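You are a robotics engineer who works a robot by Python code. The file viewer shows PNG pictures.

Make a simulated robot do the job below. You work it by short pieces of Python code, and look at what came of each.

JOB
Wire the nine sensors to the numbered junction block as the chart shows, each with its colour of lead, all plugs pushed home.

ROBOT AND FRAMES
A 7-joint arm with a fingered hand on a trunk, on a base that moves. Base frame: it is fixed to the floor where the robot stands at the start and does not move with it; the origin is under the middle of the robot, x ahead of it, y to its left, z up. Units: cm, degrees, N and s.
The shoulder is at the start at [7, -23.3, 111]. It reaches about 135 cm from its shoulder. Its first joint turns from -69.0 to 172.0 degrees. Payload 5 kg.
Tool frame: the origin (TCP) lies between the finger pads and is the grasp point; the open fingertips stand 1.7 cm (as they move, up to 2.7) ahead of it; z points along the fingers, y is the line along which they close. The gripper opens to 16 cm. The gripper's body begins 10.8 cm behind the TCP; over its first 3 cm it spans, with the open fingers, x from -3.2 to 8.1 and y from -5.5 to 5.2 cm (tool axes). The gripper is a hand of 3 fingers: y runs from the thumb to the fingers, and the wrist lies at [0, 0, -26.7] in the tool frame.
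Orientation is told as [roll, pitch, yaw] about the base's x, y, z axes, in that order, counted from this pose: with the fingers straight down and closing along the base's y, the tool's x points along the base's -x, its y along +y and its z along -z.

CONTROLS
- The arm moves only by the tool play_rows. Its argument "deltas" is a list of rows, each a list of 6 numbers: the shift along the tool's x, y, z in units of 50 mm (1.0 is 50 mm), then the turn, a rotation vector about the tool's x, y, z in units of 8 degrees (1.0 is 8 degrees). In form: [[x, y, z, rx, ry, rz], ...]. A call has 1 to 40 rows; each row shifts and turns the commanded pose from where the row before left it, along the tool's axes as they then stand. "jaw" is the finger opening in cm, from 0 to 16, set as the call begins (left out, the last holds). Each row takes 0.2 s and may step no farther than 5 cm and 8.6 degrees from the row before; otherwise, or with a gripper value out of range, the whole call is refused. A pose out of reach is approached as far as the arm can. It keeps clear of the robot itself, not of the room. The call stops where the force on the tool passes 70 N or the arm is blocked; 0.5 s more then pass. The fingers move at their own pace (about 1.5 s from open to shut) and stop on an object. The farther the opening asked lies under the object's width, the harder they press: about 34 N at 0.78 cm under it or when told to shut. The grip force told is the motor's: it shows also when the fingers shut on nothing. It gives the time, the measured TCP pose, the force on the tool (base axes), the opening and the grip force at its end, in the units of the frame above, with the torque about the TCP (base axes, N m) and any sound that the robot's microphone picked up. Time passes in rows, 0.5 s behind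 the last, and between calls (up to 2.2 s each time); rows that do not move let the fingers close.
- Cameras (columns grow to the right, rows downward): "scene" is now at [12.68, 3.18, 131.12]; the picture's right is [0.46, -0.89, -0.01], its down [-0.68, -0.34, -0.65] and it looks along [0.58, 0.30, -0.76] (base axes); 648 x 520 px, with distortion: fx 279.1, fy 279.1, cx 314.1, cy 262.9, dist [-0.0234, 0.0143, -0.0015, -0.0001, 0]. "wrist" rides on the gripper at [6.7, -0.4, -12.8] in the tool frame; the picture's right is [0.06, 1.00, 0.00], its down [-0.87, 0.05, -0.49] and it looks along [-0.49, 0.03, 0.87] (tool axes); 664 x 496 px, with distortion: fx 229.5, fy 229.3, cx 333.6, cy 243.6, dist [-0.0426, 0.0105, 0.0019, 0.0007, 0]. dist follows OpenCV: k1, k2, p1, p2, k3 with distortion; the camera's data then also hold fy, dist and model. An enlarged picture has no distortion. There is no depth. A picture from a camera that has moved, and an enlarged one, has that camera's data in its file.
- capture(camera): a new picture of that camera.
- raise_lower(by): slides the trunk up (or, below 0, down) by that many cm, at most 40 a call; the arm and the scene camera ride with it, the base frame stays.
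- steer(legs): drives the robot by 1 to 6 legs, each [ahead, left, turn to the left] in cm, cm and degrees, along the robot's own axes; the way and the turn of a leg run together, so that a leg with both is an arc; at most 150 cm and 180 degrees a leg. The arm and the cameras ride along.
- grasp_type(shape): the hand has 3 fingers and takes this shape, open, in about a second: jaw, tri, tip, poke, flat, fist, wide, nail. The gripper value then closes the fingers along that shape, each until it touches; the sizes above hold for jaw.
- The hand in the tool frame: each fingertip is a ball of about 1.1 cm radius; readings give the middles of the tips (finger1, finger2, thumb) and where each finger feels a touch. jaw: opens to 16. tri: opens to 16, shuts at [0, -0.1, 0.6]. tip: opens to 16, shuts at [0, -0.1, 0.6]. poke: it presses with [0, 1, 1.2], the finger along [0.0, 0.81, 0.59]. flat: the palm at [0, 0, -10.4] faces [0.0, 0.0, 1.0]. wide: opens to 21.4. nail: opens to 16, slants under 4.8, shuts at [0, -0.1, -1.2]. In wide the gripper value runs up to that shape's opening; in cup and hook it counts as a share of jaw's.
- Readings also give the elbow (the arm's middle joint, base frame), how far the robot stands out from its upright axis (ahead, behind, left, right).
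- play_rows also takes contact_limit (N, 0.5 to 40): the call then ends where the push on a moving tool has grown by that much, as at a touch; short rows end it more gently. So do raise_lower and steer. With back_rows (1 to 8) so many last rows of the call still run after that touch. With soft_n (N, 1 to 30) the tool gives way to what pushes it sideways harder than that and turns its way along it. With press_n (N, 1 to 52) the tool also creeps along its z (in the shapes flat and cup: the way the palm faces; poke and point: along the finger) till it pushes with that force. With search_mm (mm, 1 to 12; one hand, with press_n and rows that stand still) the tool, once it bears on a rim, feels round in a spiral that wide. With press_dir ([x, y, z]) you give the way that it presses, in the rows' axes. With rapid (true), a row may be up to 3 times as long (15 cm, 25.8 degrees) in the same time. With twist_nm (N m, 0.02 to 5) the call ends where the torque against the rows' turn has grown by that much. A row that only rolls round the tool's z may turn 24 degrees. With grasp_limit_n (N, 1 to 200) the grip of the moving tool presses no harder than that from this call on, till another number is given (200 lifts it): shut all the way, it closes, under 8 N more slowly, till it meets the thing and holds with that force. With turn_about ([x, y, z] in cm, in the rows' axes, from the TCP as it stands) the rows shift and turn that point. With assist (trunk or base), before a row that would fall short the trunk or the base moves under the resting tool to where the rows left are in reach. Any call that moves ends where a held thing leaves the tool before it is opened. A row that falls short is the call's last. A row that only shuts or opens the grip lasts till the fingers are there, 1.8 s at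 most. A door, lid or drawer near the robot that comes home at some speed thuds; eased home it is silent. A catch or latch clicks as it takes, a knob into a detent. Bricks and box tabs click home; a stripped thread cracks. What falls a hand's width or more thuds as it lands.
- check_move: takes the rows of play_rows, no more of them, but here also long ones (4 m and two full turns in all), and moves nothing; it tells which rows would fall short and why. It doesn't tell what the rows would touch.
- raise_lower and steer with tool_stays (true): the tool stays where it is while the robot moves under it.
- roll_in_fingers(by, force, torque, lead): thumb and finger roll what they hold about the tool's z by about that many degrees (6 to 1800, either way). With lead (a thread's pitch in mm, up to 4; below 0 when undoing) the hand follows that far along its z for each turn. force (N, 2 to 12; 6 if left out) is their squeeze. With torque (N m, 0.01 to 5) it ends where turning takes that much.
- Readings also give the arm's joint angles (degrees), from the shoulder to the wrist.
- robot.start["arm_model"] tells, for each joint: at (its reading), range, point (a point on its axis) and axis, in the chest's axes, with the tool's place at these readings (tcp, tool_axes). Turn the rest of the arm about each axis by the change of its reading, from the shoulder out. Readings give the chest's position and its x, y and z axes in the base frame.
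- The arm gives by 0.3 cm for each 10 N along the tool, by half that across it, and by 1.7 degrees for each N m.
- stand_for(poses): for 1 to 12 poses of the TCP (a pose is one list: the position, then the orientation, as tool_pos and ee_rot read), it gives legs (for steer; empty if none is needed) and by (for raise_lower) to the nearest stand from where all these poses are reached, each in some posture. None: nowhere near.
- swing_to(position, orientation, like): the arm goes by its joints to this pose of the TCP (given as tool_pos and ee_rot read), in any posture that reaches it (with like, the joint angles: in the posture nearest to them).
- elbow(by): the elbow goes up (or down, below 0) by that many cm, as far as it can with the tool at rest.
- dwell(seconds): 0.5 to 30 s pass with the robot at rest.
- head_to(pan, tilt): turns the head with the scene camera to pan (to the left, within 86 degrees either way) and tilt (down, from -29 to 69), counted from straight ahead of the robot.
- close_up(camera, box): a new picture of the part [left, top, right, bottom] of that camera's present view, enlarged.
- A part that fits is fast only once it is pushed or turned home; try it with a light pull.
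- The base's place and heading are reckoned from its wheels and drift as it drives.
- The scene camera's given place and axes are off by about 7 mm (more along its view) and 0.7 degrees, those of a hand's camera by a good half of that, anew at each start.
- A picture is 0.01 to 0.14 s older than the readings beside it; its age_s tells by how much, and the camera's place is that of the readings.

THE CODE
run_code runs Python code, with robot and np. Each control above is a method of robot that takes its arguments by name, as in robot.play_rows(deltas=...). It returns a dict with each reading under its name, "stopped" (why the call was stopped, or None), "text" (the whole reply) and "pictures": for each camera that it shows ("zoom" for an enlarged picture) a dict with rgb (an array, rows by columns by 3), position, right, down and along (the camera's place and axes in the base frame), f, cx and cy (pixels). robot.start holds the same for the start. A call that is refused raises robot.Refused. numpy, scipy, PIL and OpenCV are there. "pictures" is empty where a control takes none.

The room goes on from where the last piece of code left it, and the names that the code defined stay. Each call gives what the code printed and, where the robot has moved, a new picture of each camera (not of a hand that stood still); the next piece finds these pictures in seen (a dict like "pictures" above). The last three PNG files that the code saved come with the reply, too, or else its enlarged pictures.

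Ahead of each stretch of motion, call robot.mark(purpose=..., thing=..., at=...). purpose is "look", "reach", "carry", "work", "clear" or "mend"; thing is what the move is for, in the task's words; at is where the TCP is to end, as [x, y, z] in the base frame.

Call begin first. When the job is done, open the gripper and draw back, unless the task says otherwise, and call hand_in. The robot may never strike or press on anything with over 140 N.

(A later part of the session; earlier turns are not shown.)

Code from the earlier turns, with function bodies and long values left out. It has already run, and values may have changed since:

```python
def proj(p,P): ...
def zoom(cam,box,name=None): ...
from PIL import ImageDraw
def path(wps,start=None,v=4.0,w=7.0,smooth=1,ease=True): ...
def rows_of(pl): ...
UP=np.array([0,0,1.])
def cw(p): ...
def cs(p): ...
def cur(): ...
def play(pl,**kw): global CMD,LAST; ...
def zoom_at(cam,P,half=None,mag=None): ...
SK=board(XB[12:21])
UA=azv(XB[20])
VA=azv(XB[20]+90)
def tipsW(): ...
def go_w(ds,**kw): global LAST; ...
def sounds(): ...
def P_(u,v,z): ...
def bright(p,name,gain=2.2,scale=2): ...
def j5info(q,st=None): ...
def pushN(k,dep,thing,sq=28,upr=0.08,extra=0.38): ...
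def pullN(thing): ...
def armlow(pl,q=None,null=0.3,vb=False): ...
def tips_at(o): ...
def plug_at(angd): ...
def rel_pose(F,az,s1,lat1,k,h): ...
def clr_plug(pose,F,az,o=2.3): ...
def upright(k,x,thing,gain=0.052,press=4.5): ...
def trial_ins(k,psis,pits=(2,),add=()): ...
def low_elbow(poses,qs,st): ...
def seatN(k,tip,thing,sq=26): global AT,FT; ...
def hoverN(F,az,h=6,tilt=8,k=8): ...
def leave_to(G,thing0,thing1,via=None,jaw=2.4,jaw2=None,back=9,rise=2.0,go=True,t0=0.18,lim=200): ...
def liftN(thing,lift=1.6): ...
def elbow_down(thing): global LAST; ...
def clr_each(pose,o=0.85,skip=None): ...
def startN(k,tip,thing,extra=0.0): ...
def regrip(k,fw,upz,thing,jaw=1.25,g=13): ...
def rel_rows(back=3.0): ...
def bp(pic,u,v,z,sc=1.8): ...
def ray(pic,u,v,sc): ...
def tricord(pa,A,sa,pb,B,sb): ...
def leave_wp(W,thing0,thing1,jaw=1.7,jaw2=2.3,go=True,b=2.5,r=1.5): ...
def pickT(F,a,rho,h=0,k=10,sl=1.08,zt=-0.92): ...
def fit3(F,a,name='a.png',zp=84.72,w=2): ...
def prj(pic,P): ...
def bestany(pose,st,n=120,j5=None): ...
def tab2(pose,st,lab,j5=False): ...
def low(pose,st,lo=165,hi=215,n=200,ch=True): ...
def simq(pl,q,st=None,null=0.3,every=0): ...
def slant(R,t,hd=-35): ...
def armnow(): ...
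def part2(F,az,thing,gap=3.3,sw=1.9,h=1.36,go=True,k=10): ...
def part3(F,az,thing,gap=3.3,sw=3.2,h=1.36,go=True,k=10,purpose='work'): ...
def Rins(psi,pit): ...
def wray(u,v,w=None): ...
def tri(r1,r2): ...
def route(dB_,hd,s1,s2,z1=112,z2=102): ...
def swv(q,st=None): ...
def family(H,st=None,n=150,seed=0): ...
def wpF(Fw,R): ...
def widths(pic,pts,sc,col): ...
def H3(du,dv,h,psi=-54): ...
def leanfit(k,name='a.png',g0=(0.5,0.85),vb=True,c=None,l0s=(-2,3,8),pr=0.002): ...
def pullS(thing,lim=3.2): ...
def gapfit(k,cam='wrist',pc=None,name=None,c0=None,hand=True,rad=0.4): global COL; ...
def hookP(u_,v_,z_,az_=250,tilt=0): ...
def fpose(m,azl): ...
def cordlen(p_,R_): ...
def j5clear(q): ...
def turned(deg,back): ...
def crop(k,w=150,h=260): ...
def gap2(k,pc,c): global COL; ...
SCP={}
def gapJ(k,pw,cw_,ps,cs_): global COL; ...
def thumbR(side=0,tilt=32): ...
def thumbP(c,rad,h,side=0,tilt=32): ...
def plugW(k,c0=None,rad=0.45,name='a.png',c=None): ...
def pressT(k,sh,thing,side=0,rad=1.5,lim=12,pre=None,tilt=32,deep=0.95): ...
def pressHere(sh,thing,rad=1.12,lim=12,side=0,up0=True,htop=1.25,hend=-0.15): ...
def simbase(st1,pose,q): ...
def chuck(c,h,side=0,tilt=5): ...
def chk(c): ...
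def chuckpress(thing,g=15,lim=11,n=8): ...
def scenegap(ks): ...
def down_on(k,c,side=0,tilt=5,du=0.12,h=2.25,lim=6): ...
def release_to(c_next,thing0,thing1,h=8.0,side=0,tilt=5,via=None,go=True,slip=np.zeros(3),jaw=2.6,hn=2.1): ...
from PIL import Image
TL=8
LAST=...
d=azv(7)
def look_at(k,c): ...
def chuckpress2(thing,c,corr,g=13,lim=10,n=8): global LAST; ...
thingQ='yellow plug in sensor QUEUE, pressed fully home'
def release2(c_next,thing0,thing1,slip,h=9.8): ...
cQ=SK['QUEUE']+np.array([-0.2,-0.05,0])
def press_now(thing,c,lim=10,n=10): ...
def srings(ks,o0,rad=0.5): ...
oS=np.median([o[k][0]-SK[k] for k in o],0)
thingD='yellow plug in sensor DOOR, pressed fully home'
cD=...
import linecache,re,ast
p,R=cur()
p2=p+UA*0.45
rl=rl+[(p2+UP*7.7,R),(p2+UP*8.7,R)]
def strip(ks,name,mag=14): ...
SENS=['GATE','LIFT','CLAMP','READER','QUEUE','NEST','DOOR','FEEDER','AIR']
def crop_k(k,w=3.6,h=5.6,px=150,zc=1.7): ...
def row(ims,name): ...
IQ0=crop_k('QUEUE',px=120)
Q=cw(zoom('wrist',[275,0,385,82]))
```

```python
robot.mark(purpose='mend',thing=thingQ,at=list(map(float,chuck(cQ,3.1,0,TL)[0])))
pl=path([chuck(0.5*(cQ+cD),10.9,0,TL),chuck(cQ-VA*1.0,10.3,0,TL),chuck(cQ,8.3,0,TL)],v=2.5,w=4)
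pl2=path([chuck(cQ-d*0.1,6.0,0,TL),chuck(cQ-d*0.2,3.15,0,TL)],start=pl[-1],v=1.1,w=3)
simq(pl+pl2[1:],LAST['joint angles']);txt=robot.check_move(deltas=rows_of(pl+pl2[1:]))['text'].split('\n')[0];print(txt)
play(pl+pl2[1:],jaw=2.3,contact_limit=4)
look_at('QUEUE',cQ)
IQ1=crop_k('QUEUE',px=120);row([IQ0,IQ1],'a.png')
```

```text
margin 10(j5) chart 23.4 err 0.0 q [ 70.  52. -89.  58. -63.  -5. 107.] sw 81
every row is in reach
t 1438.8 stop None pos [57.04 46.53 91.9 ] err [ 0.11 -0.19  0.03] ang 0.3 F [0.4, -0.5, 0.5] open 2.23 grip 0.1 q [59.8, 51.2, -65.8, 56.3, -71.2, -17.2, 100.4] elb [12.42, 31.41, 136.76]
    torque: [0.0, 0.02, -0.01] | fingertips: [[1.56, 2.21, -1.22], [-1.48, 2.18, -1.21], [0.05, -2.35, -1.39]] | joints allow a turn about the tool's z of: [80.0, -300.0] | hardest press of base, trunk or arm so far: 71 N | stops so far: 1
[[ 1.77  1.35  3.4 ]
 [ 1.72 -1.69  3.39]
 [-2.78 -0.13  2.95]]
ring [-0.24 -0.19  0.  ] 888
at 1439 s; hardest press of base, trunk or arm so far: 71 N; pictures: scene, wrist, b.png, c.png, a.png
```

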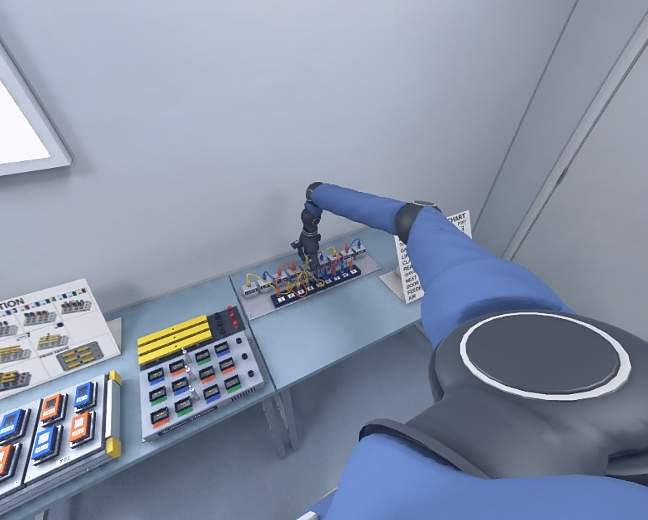

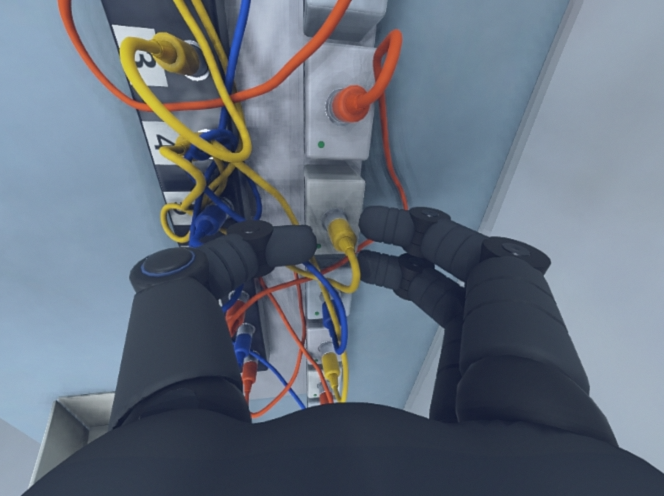

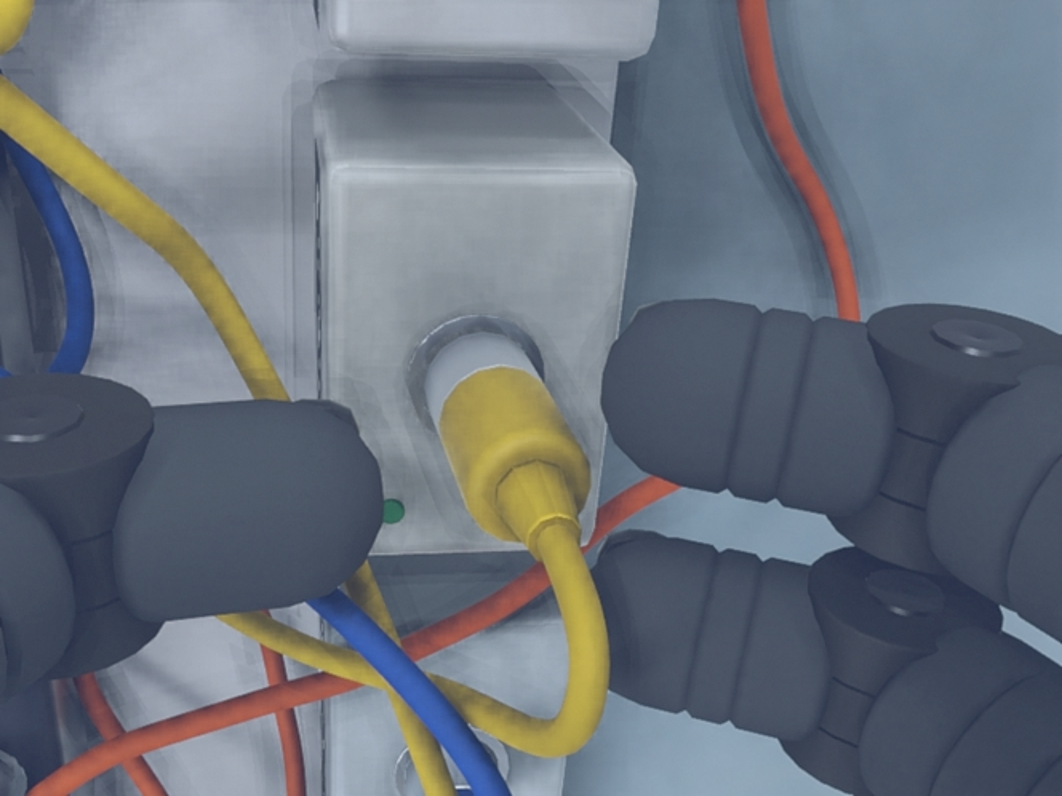

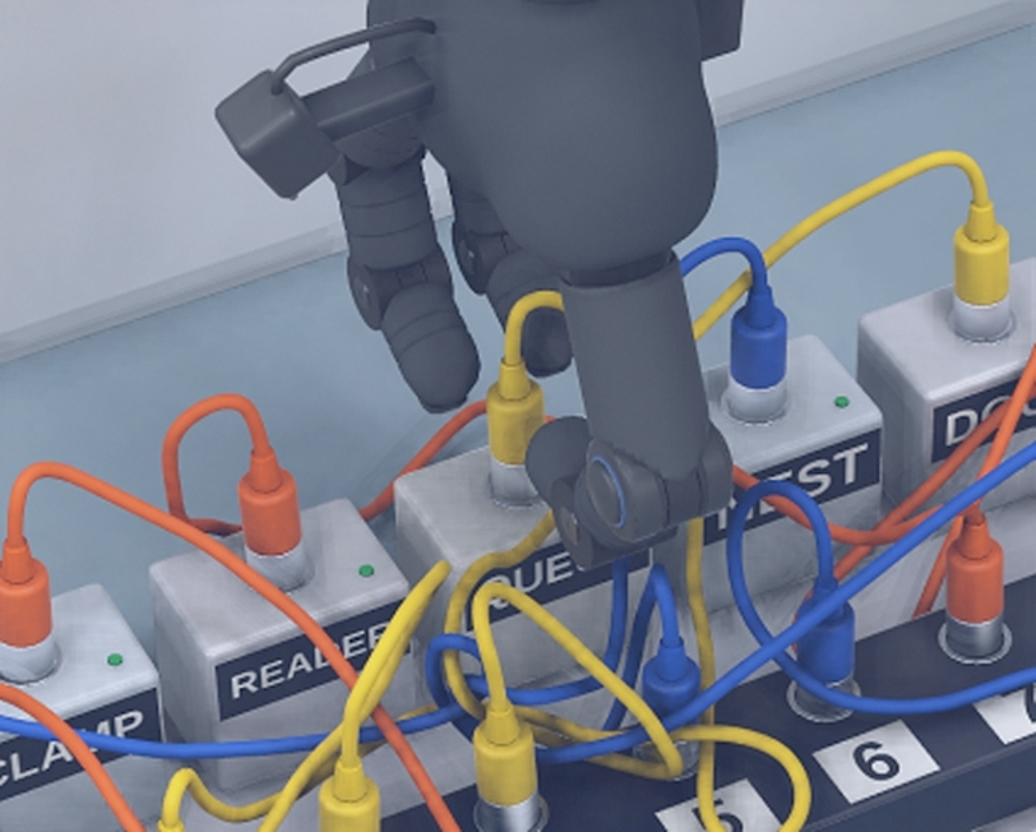

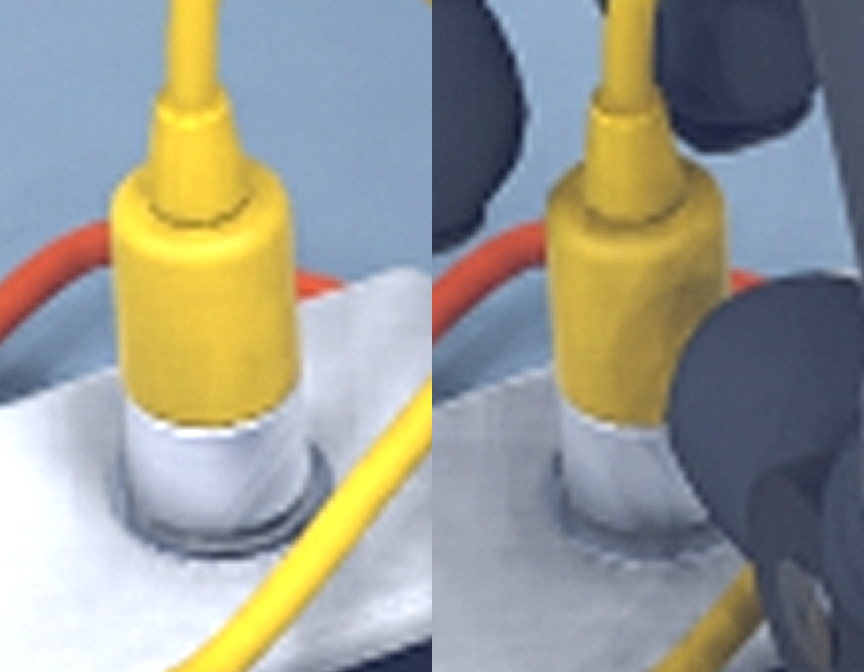

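```python
cQ=SK['QUEUE']+np.array([-0.24,-0.17,0])
p,R=cur();dq=-UA*0.12-UP*0.05
robot.mark(purpose='work',thing=thingQ,at=list(map(float,p+dq-UP*0.4)))
go_w([dq]+[0*UP]*6,jaw=0,grasp_limit_n=13);T=tipsW()-cQ
print('closed',LAST['opening'],LAST['grip_force'],LAST['ft_force'],LAST.get('mean force'),LAST.get('touch'),LAST['fingertips']);print(np.c_[T@UA,T@VA,T[:,2]].round(2))
IQ2=crop_k('QUEUE',px=100)
Q=cw(zoom('wrist',[265,165,425,285]));bright(Q,'b.png',1.3,1.4)
mf=np.array(LAST.get('mean force') or LAST['ft_force'])
if LAST['grip_force']>5 and np.linalg.norm(mf[:2])<4:
    press_now(thingQ,cQ,lim=18,n=14)
IQ3=crop_k('QUEUE',px=100);row([IQ0.resize(IQ2.size),IQ2,IQ3],'a.png')
Q=cw(zoom('wrist',[265,165,425,285]));bright(Q,'c.png',1.3,1.4)
```

```text
closed 0.0 8.8 [-0.8, 0.1, 0.1] [-0.11, -0.15, 0.29] [[0.76, 1.11, -1.22], [-0.62, 0.46, -1.27], [0.04, -0.19, -0.62]] [[1.52, 1.5, -1.22], [-1.48, 0.42, -1.34], [-0.03, -1.12, -1.38]]
[[ 0.97  1.52  3.11]
 [-0.13 -1.47  3.09]
 [-1.65 -0.02  2.92]]
pressed [-0.24  0.06 -0.87] None [-8.5, 1.0, 15.0] 0.0 13.4 [[0.77, 1.08, -1.43], [-0.67, 0.73, -1.63], [-0.05, -0.08, -0.64]] ['hardest press of base, trunk or arm so far: 71 N']
[[ 0.43  1.5   2.29]
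 [-0.54 -1.4   2.21]
 [-1.68  0.02  2.27]]
at 1444 s; hardest press of base, trunk or arm so far: 71 N; pictures: scene, wrist, b.png, a.png, c.png
```

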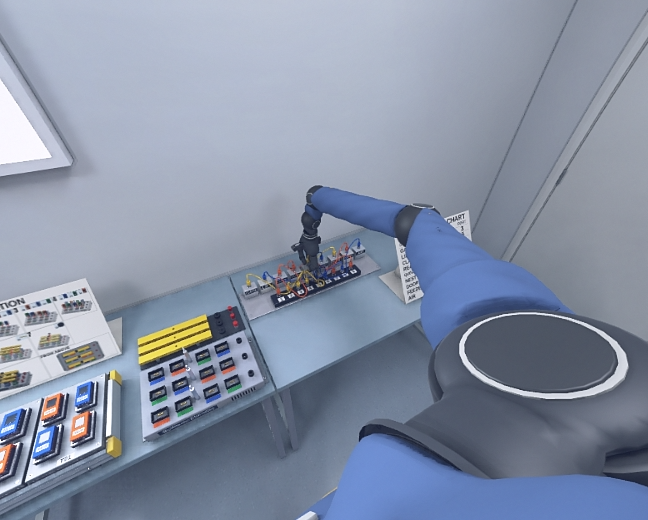

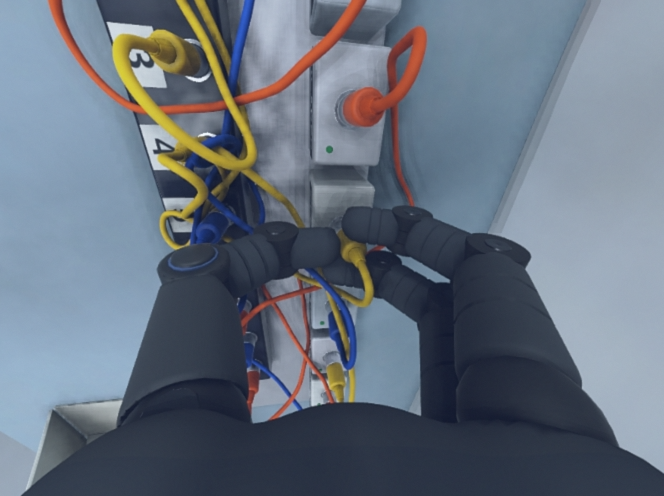

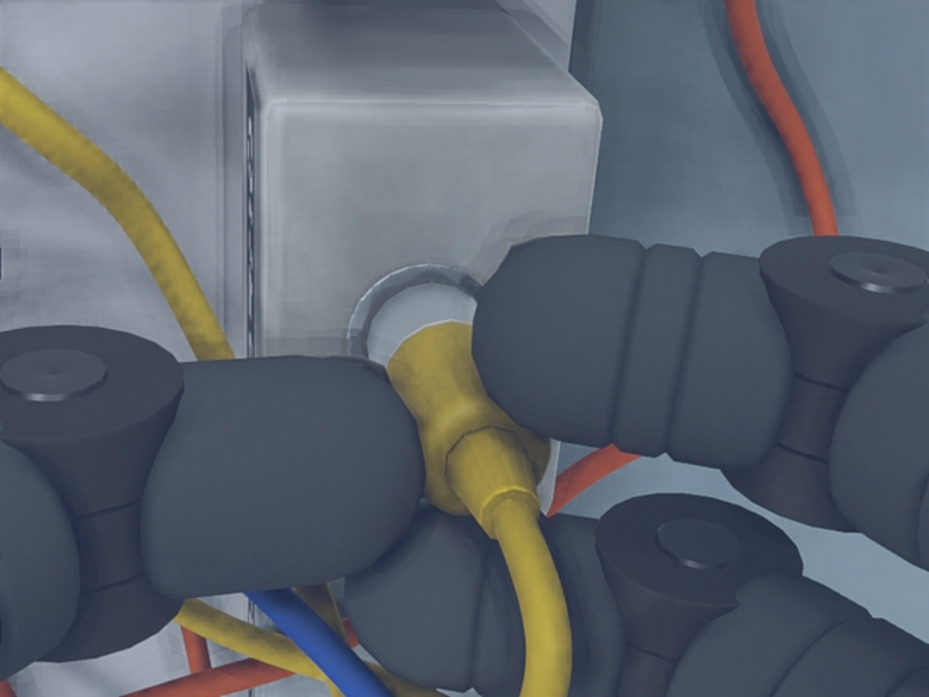

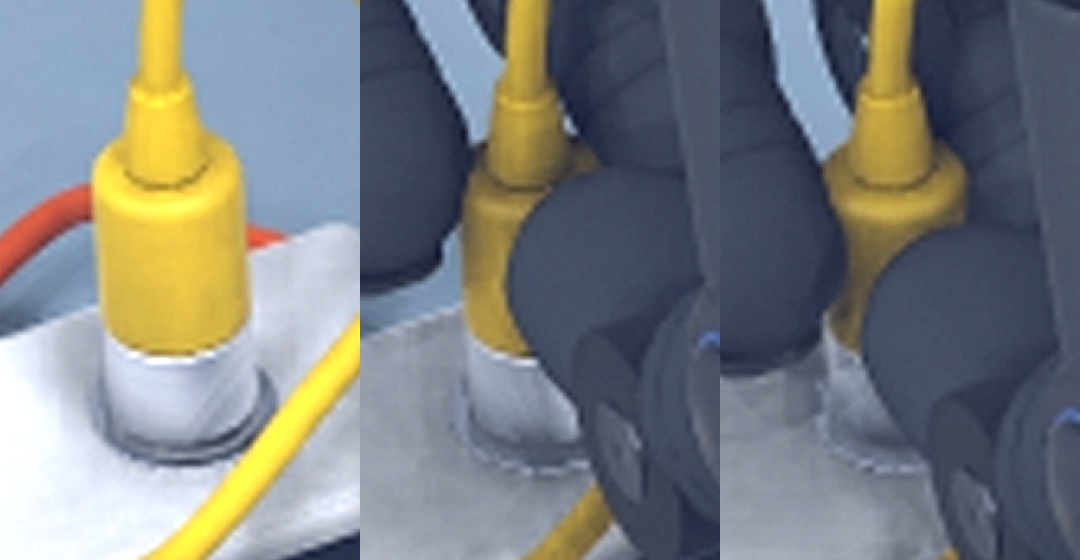

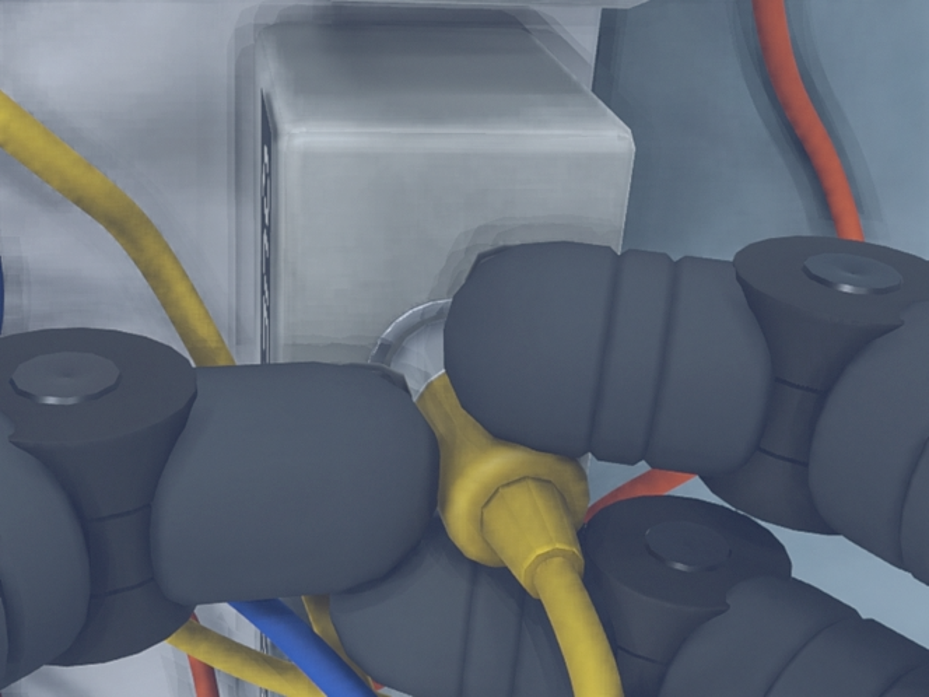

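```python
p,R=cur();robot.mark(purpose='work',thing=thingQ,at=list(map(float,p-UA*0.45-UP*0.15)))
go_w([-UA*0.12-UP*0.05]*4+[0*UP]*2);T=tipsW()-cQ
print((cur()[0]-p).round(2),LAST['stopped'],LAST['ft_force'],LAST.get('mean force'),LAST['opening'],LAST['grip_force'],LAST.get('touch'),sounds());print(np.c_[T@UA,T@VA,T[:,2]].round(2))
IQ4=crop_k('QUEUE',px=100);row([IQ0.resize(IQ2.size),IQ3,IQ4],'a.png')
Q=cw(zoom('wrist',[265,165,425,285]));bright(Q,'c.png',1.3,1.4)
```

```text
[-0.31 -0.01 -0.29] None [-0.3, -0.3, 11.3] [0.08, -1.19, 11.54] 0.0 12.5 [[0.67, 1.11, -1.42], [-0.77, 0.74, -1.45], [-0.19, 0.08, -1.0]] ['hardest press of base, trunk or arm so far: 71 N', 'stops so far: 1']
[[ 0.12  1.52  2.01]
 [-0.9  -1.29  1.93]
 [-1.88  0.13  2.01]]
at 1445 s; hardest press of base, trunk or arm so far: 71 N; pictures: scene, wrist, a.png, c.png
```

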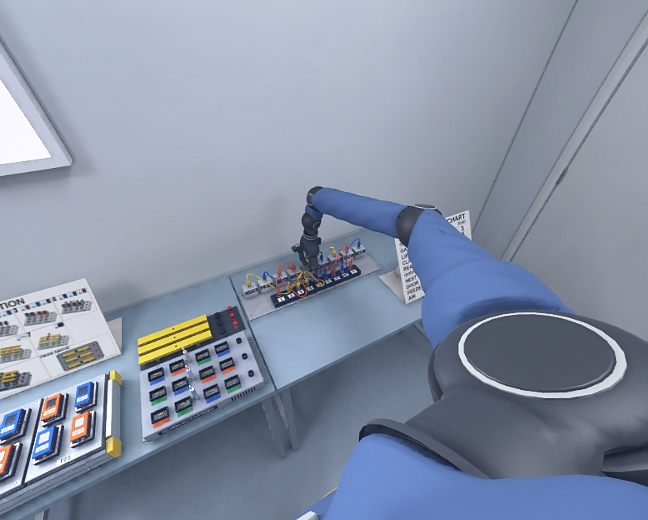

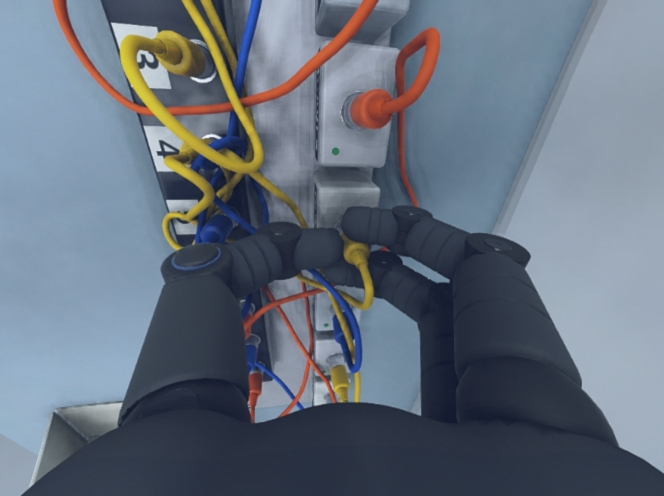

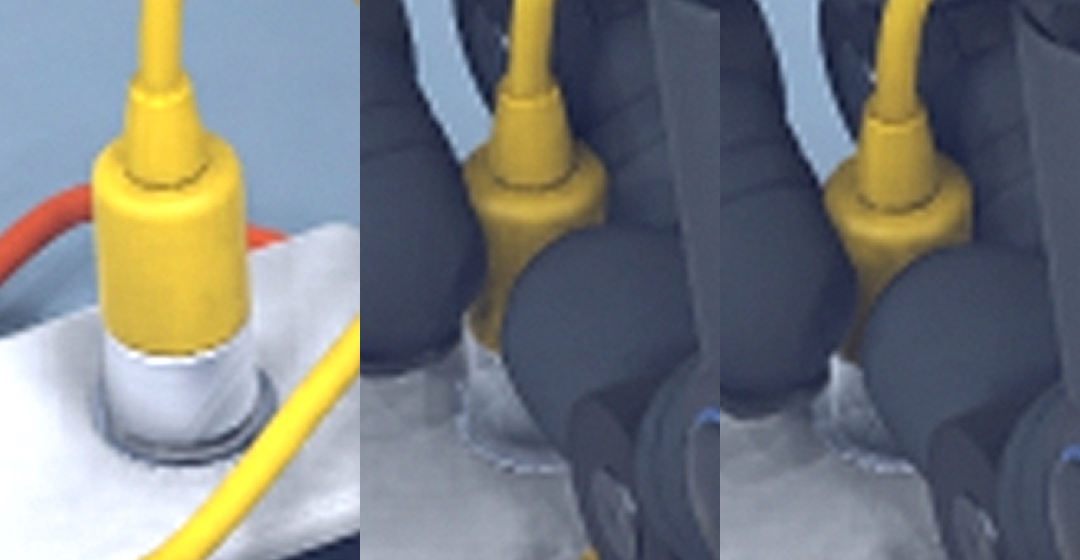

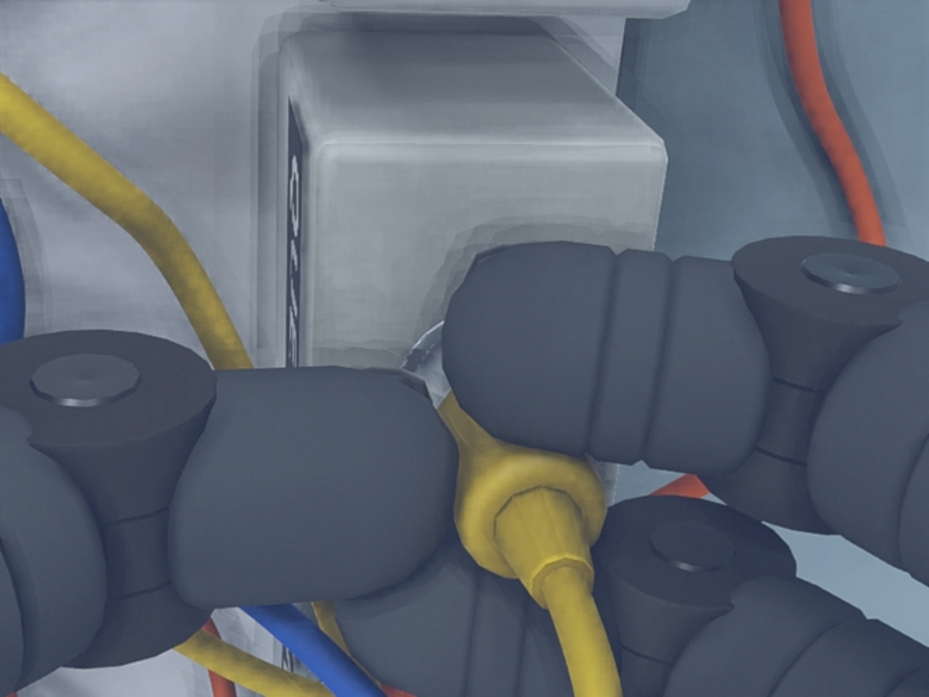

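```python
p,R=cur();robot.mark(purpose='clear',thing=thingQ,at=list(map(float,p+UA*0.6+UP*8.7)))
go_w([0*UP],jaw=2.7,grasp_limit_n=200);print(LAST['opening'],LAST['ft_force'])
p,R=cur();T=tipsW()-cQ;print(np.c_[T@UA,T@VA,T[:,2]].round(2))
if LAST['opening']>2.0:
    p2=p+UA*0.6
    rl=[(p,R),(p+UA*0.4+UP*0.2,R)]+[(p2+UP*z_,R) for z_ in (0.8,1.7,2.9,4.1,5.3,6.5,7.7,8.9)]
    play(rl,contact_limit=4)
    strip(SENS,'a.png');strip([str(i) for i in range(1,10)],'b.png')
    Q=cw(zoom('wrist',[215,110,475,305]));bright(Q,'c.png',1.3,1.6)
```

```text
3.16 [1.8, 0.0, 0.7]
[[ 1.48  1.7   2.1 ]
 [ 1.49 -1.31  2.19]
 [-3.91  0.25  1.62]]
t 1451.5 stop None pos [56.96 46.61 98.99] err [ 0.   -0.21 -0.67] ang 0.2 F [-0.5, 0.5, 0.7] open 2.73 grip 0.1 q [62.7, 53.6, -63.2, 61.3, -77.7, -18.4, 104.0] elb [12.0, 29.83, 139.1]
    torque: [-0.01, -0.04, -0.01] | fingertips: [[1.48, 2.44, -1.0], [-1.49, 2.39, -1.26], [-0.04, -2.51, -1.35]] | joints allow a turn about the tool's z of: [70.0, -290.0] | hardest press of base, trunk or arm so far: 71 N | stops so far: 1
at 1451 s; hardest press of base, trunk or arm so far: 71 N; pictures: scene, wrist, a.png, b.png, c.png
```

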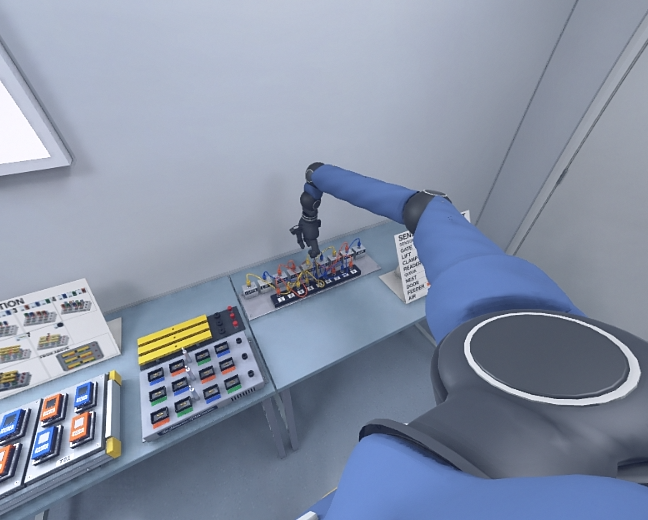

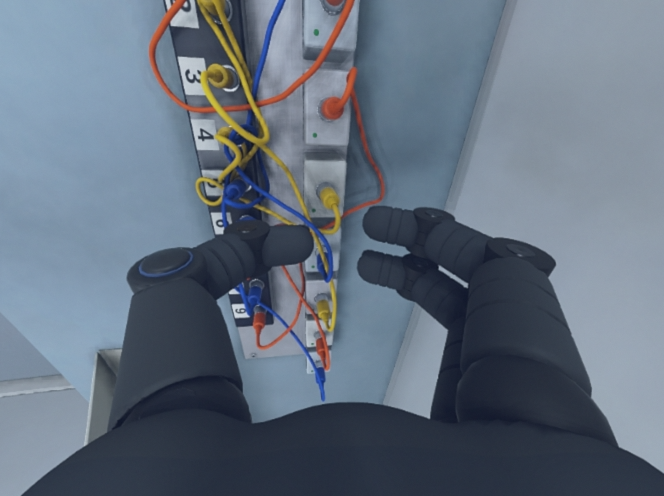

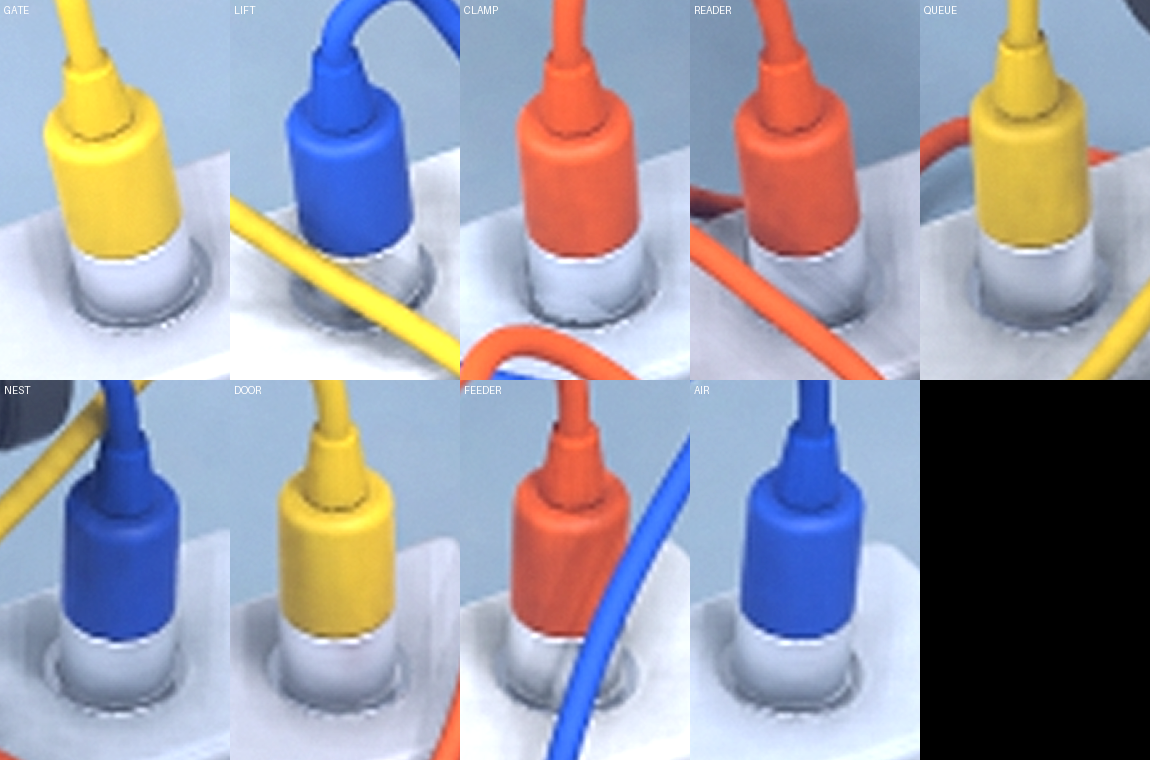

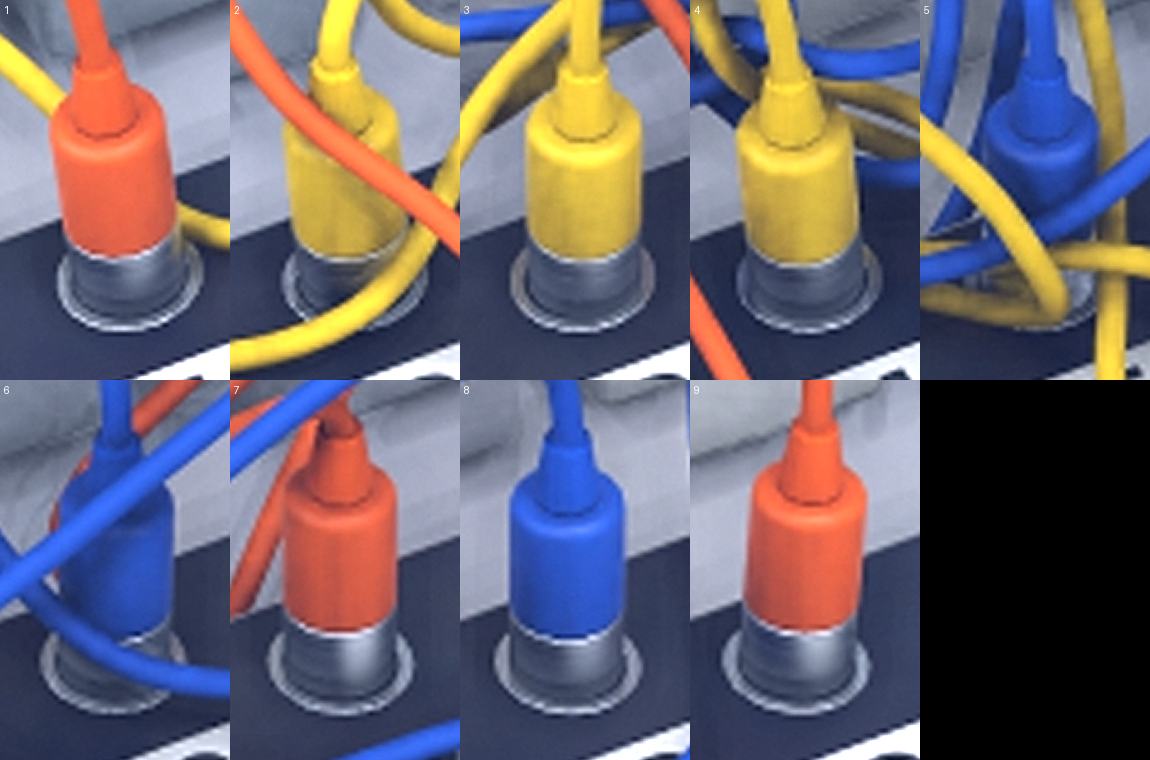

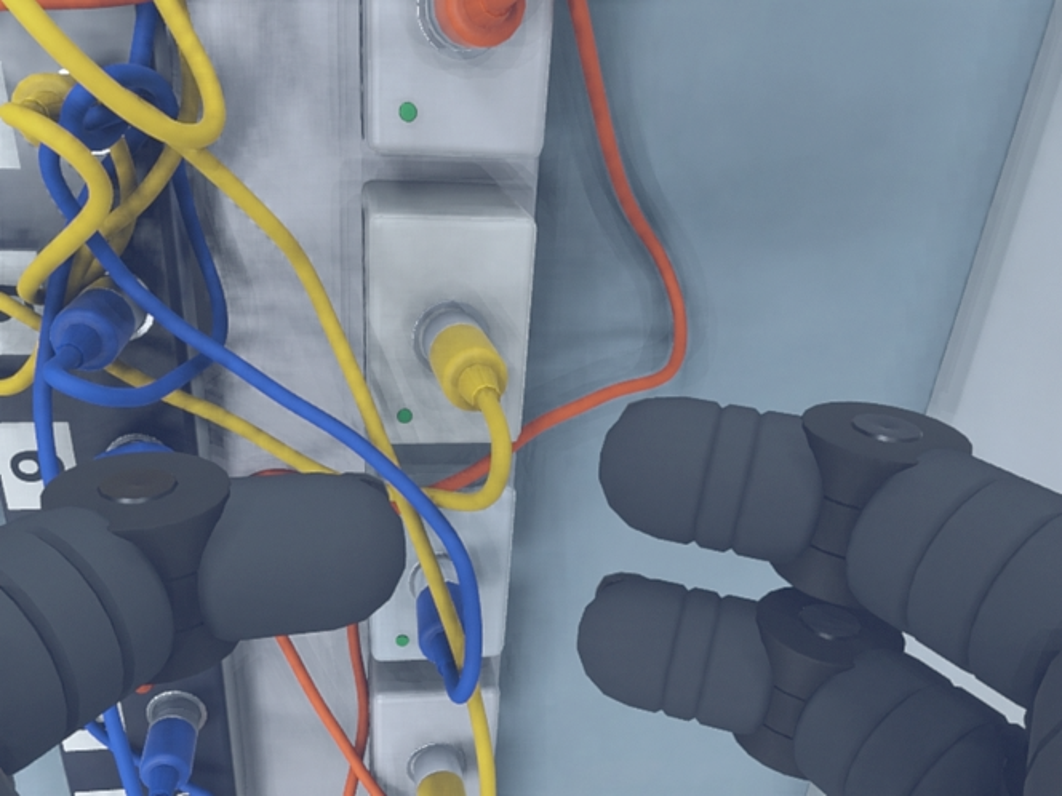

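```python
cs_names=sorted([n for n in linecache.cache if re.fullmatch(r'code\d+',str(n))],key=lambda s:int(s[4:]))
print(len(cs_names))
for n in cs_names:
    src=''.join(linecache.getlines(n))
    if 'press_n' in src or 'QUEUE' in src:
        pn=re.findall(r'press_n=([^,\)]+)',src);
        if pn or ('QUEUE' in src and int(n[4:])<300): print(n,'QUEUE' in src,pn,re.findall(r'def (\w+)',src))
```

```text
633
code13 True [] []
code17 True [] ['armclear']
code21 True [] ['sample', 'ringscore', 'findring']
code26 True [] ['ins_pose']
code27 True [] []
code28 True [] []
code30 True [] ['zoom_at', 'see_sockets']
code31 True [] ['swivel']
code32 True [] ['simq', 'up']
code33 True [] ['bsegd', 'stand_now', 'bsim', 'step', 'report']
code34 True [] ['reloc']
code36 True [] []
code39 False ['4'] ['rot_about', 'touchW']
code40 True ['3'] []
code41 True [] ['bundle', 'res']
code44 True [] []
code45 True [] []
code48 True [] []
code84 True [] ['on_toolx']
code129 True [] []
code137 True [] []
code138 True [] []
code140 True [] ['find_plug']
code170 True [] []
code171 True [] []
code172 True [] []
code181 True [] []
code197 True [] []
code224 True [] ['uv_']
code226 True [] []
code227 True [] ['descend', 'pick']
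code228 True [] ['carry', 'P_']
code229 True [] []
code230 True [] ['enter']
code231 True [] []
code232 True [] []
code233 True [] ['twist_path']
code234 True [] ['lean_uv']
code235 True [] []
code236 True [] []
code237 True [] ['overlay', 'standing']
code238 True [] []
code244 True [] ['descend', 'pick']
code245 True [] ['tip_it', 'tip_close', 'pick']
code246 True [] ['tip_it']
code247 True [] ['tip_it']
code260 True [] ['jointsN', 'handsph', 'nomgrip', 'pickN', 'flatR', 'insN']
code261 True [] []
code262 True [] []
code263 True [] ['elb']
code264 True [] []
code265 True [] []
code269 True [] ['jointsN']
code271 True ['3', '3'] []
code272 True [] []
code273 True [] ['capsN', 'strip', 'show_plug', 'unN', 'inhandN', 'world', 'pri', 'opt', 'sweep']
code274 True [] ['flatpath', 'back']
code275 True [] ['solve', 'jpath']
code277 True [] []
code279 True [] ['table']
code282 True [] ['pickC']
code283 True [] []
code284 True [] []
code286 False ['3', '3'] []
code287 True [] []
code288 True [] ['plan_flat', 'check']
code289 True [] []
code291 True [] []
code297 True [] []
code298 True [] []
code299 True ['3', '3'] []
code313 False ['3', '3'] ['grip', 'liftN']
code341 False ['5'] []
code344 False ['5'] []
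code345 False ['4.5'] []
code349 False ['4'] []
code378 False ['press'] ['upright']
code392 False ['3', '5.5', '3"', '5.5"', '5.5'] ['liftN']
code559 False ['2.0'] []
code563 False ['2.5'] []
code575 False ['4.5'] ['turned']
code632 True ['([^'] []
at 1451 s; hardest press of base, trunk or arm so far: 71 N; pictures: none, as the robot has not moved
```

```python
def crop_pc(pc,c,w=2.6,h=5.0,px=75,zc=1.7,lab=''):
    uv=proj(pc,[c+UP*zc])[0];s_=pc['f']/((c-np.array(pc['position']))@np.array(pc['along']))
    I=Image.fromarray(pc['rgb']).transform((int(w*px),int(h*px)),Image.EXTENT,(uv[0]-w/2*s_,uv[1]-h/2*s_,uv[0]+w/2*s_,uv[1]+h/2*s_),Image.BICUBIC)
    I=Image.fromarray(np.clip(np.asarray(I)*1.3,0,255).astype('uint8'));ImageDraw.Draw(I).text((4,4),lab,fill=(255,255,255));return I
NOWP={k:cs(zoom_at('scene',[SK[k]+oS-UP*0.8,SK[k]+oS+UP*4.6],mag=14)) for k in SK}
o_old=np.array([-0.355,-0.135,0])
def pair(ks,name):
    W=Image.new('RGB',(195*len(ks),750))
    for i,k in enumerate(ks):
        W.paste(crop_pc(SCP[k],SK[k]+o_old,lab=k+' before'),(195*i,0));W.paste(crop_pc(NOWP[k],SK[k]+oS,lab=k+' now'),(195*i,375))
    D=ImageDraw.Draw(W)
    for y in (130,255,320): D.line([0,y,W.size[0],y],fill=(255,0,255));D.line([0,y+375,W.size[0],y+375],fill=(255,0,255))
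    W.save(name)
pair(['CLAMP','READER','QUEUE','NEST','DOOR','FEEDER'],'a.png');pair(['4','5','6','7','8','9'],'b.png');pair(['GATE','LIFT','AIR','1','2','3'],'c.png')
```

```text
at 1451 s; hardest press of base, trunk or arm so far: 71 N; pictures: a.png, b.png, c.png
```

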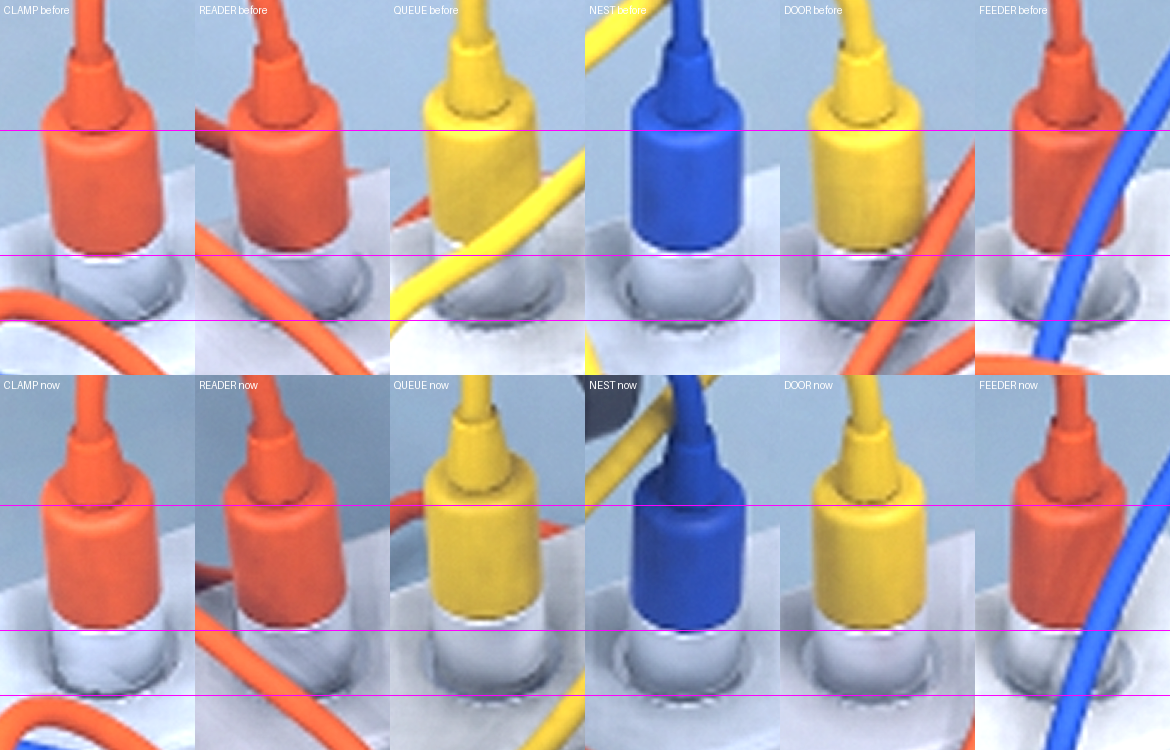

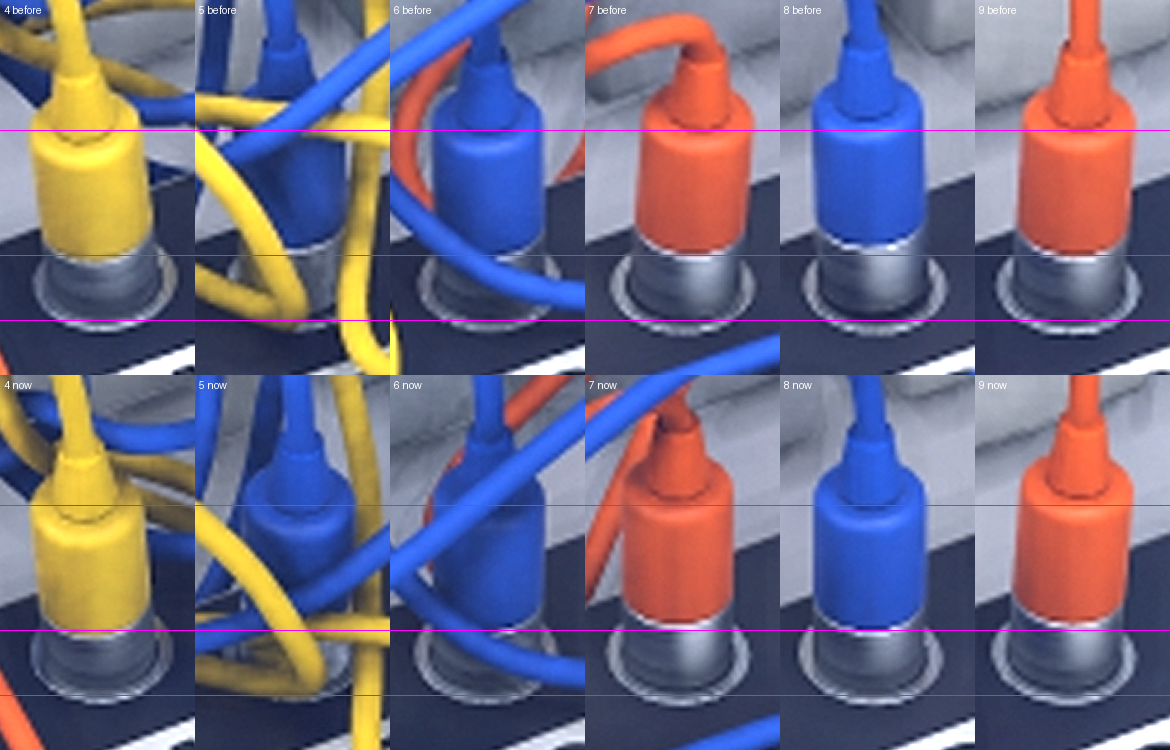

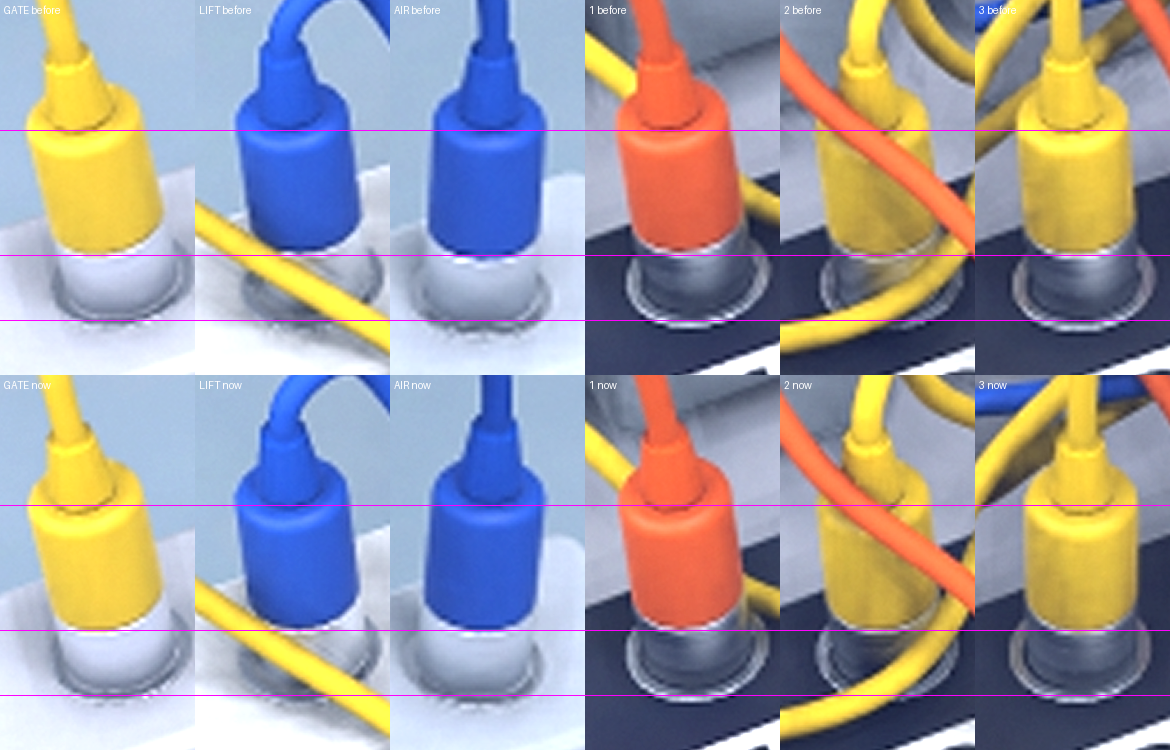

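```python
def pinch(c,h,tilt=5,s=1):
    R=thumbR(0,tilt);return np.array(c)+UP*h-R@np.array([0.75*s,-0.08,-1.3]),R
print(thumbR(0,5)[:,0],VA)
robot.mark(purpose='mend',thing=thingQ,at=list(map(float,pinch(cQ,2.4)[0])))
pl=path([pinch(cQ,7.5),pinch(cQ,4.0),pinch(cQ,2.4)],v=1.2,w=3)
simq(pl,LAST['joint angles']);txt=robot.check_move(deltas=rows_of(pl))['text'].split('\n')[0];print(txt)
if 'every row' in txt:
    play(pl,jaw=2.2,contact_limit=4)
    look_at('QUEUE',cQ)
    IQ1=crop_k('QUEUE',px=120);row([IQ0,IQ1],'a.png')
```

```text
[-0.12  0.99  0.  ] [-0.12  0.99  0.  ]
margin 8(j5) chart 33.1 err 0.0 q [ 69.  49. -85.  50. -67.  -4. 102.] sw 84
every row is in reach
t 1455.1 stop None pos [57.63 46.05 91.12] err [0.11 0.13 0.  ] ang 0.3 F [-0.3, 0.4, 0.9] open 2.1 grip 0.0 q [60.6, 48.5, -64.6, 49.5, -73.7, -16.5, 96.5] elb [13.44, 33.85, 135.95]
    torque: [-0.03, -0.01, -0.03] | fingertips: [[1.56, 2.04, -1.22], [-1.48, 2.26, -1.15], [0.03, -2.3, -1.32]] | joints allow a turn about the tool's z of: [80.0, -300.0] | hardest press of base, trunk or arm so far: 71 N | stops so far: 1
[[ 2.25  0.91  2.51]
 [ 2.47 -2.13  2.45]
 [-2.09 -0.61  2.23]]
ring [-0.17  0.02  0.  ] 817
at 1455 s; hardest press of base, trunk or arm so far: 71 N; pictures: scene, wrist, b.png, c.png, a.png
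```

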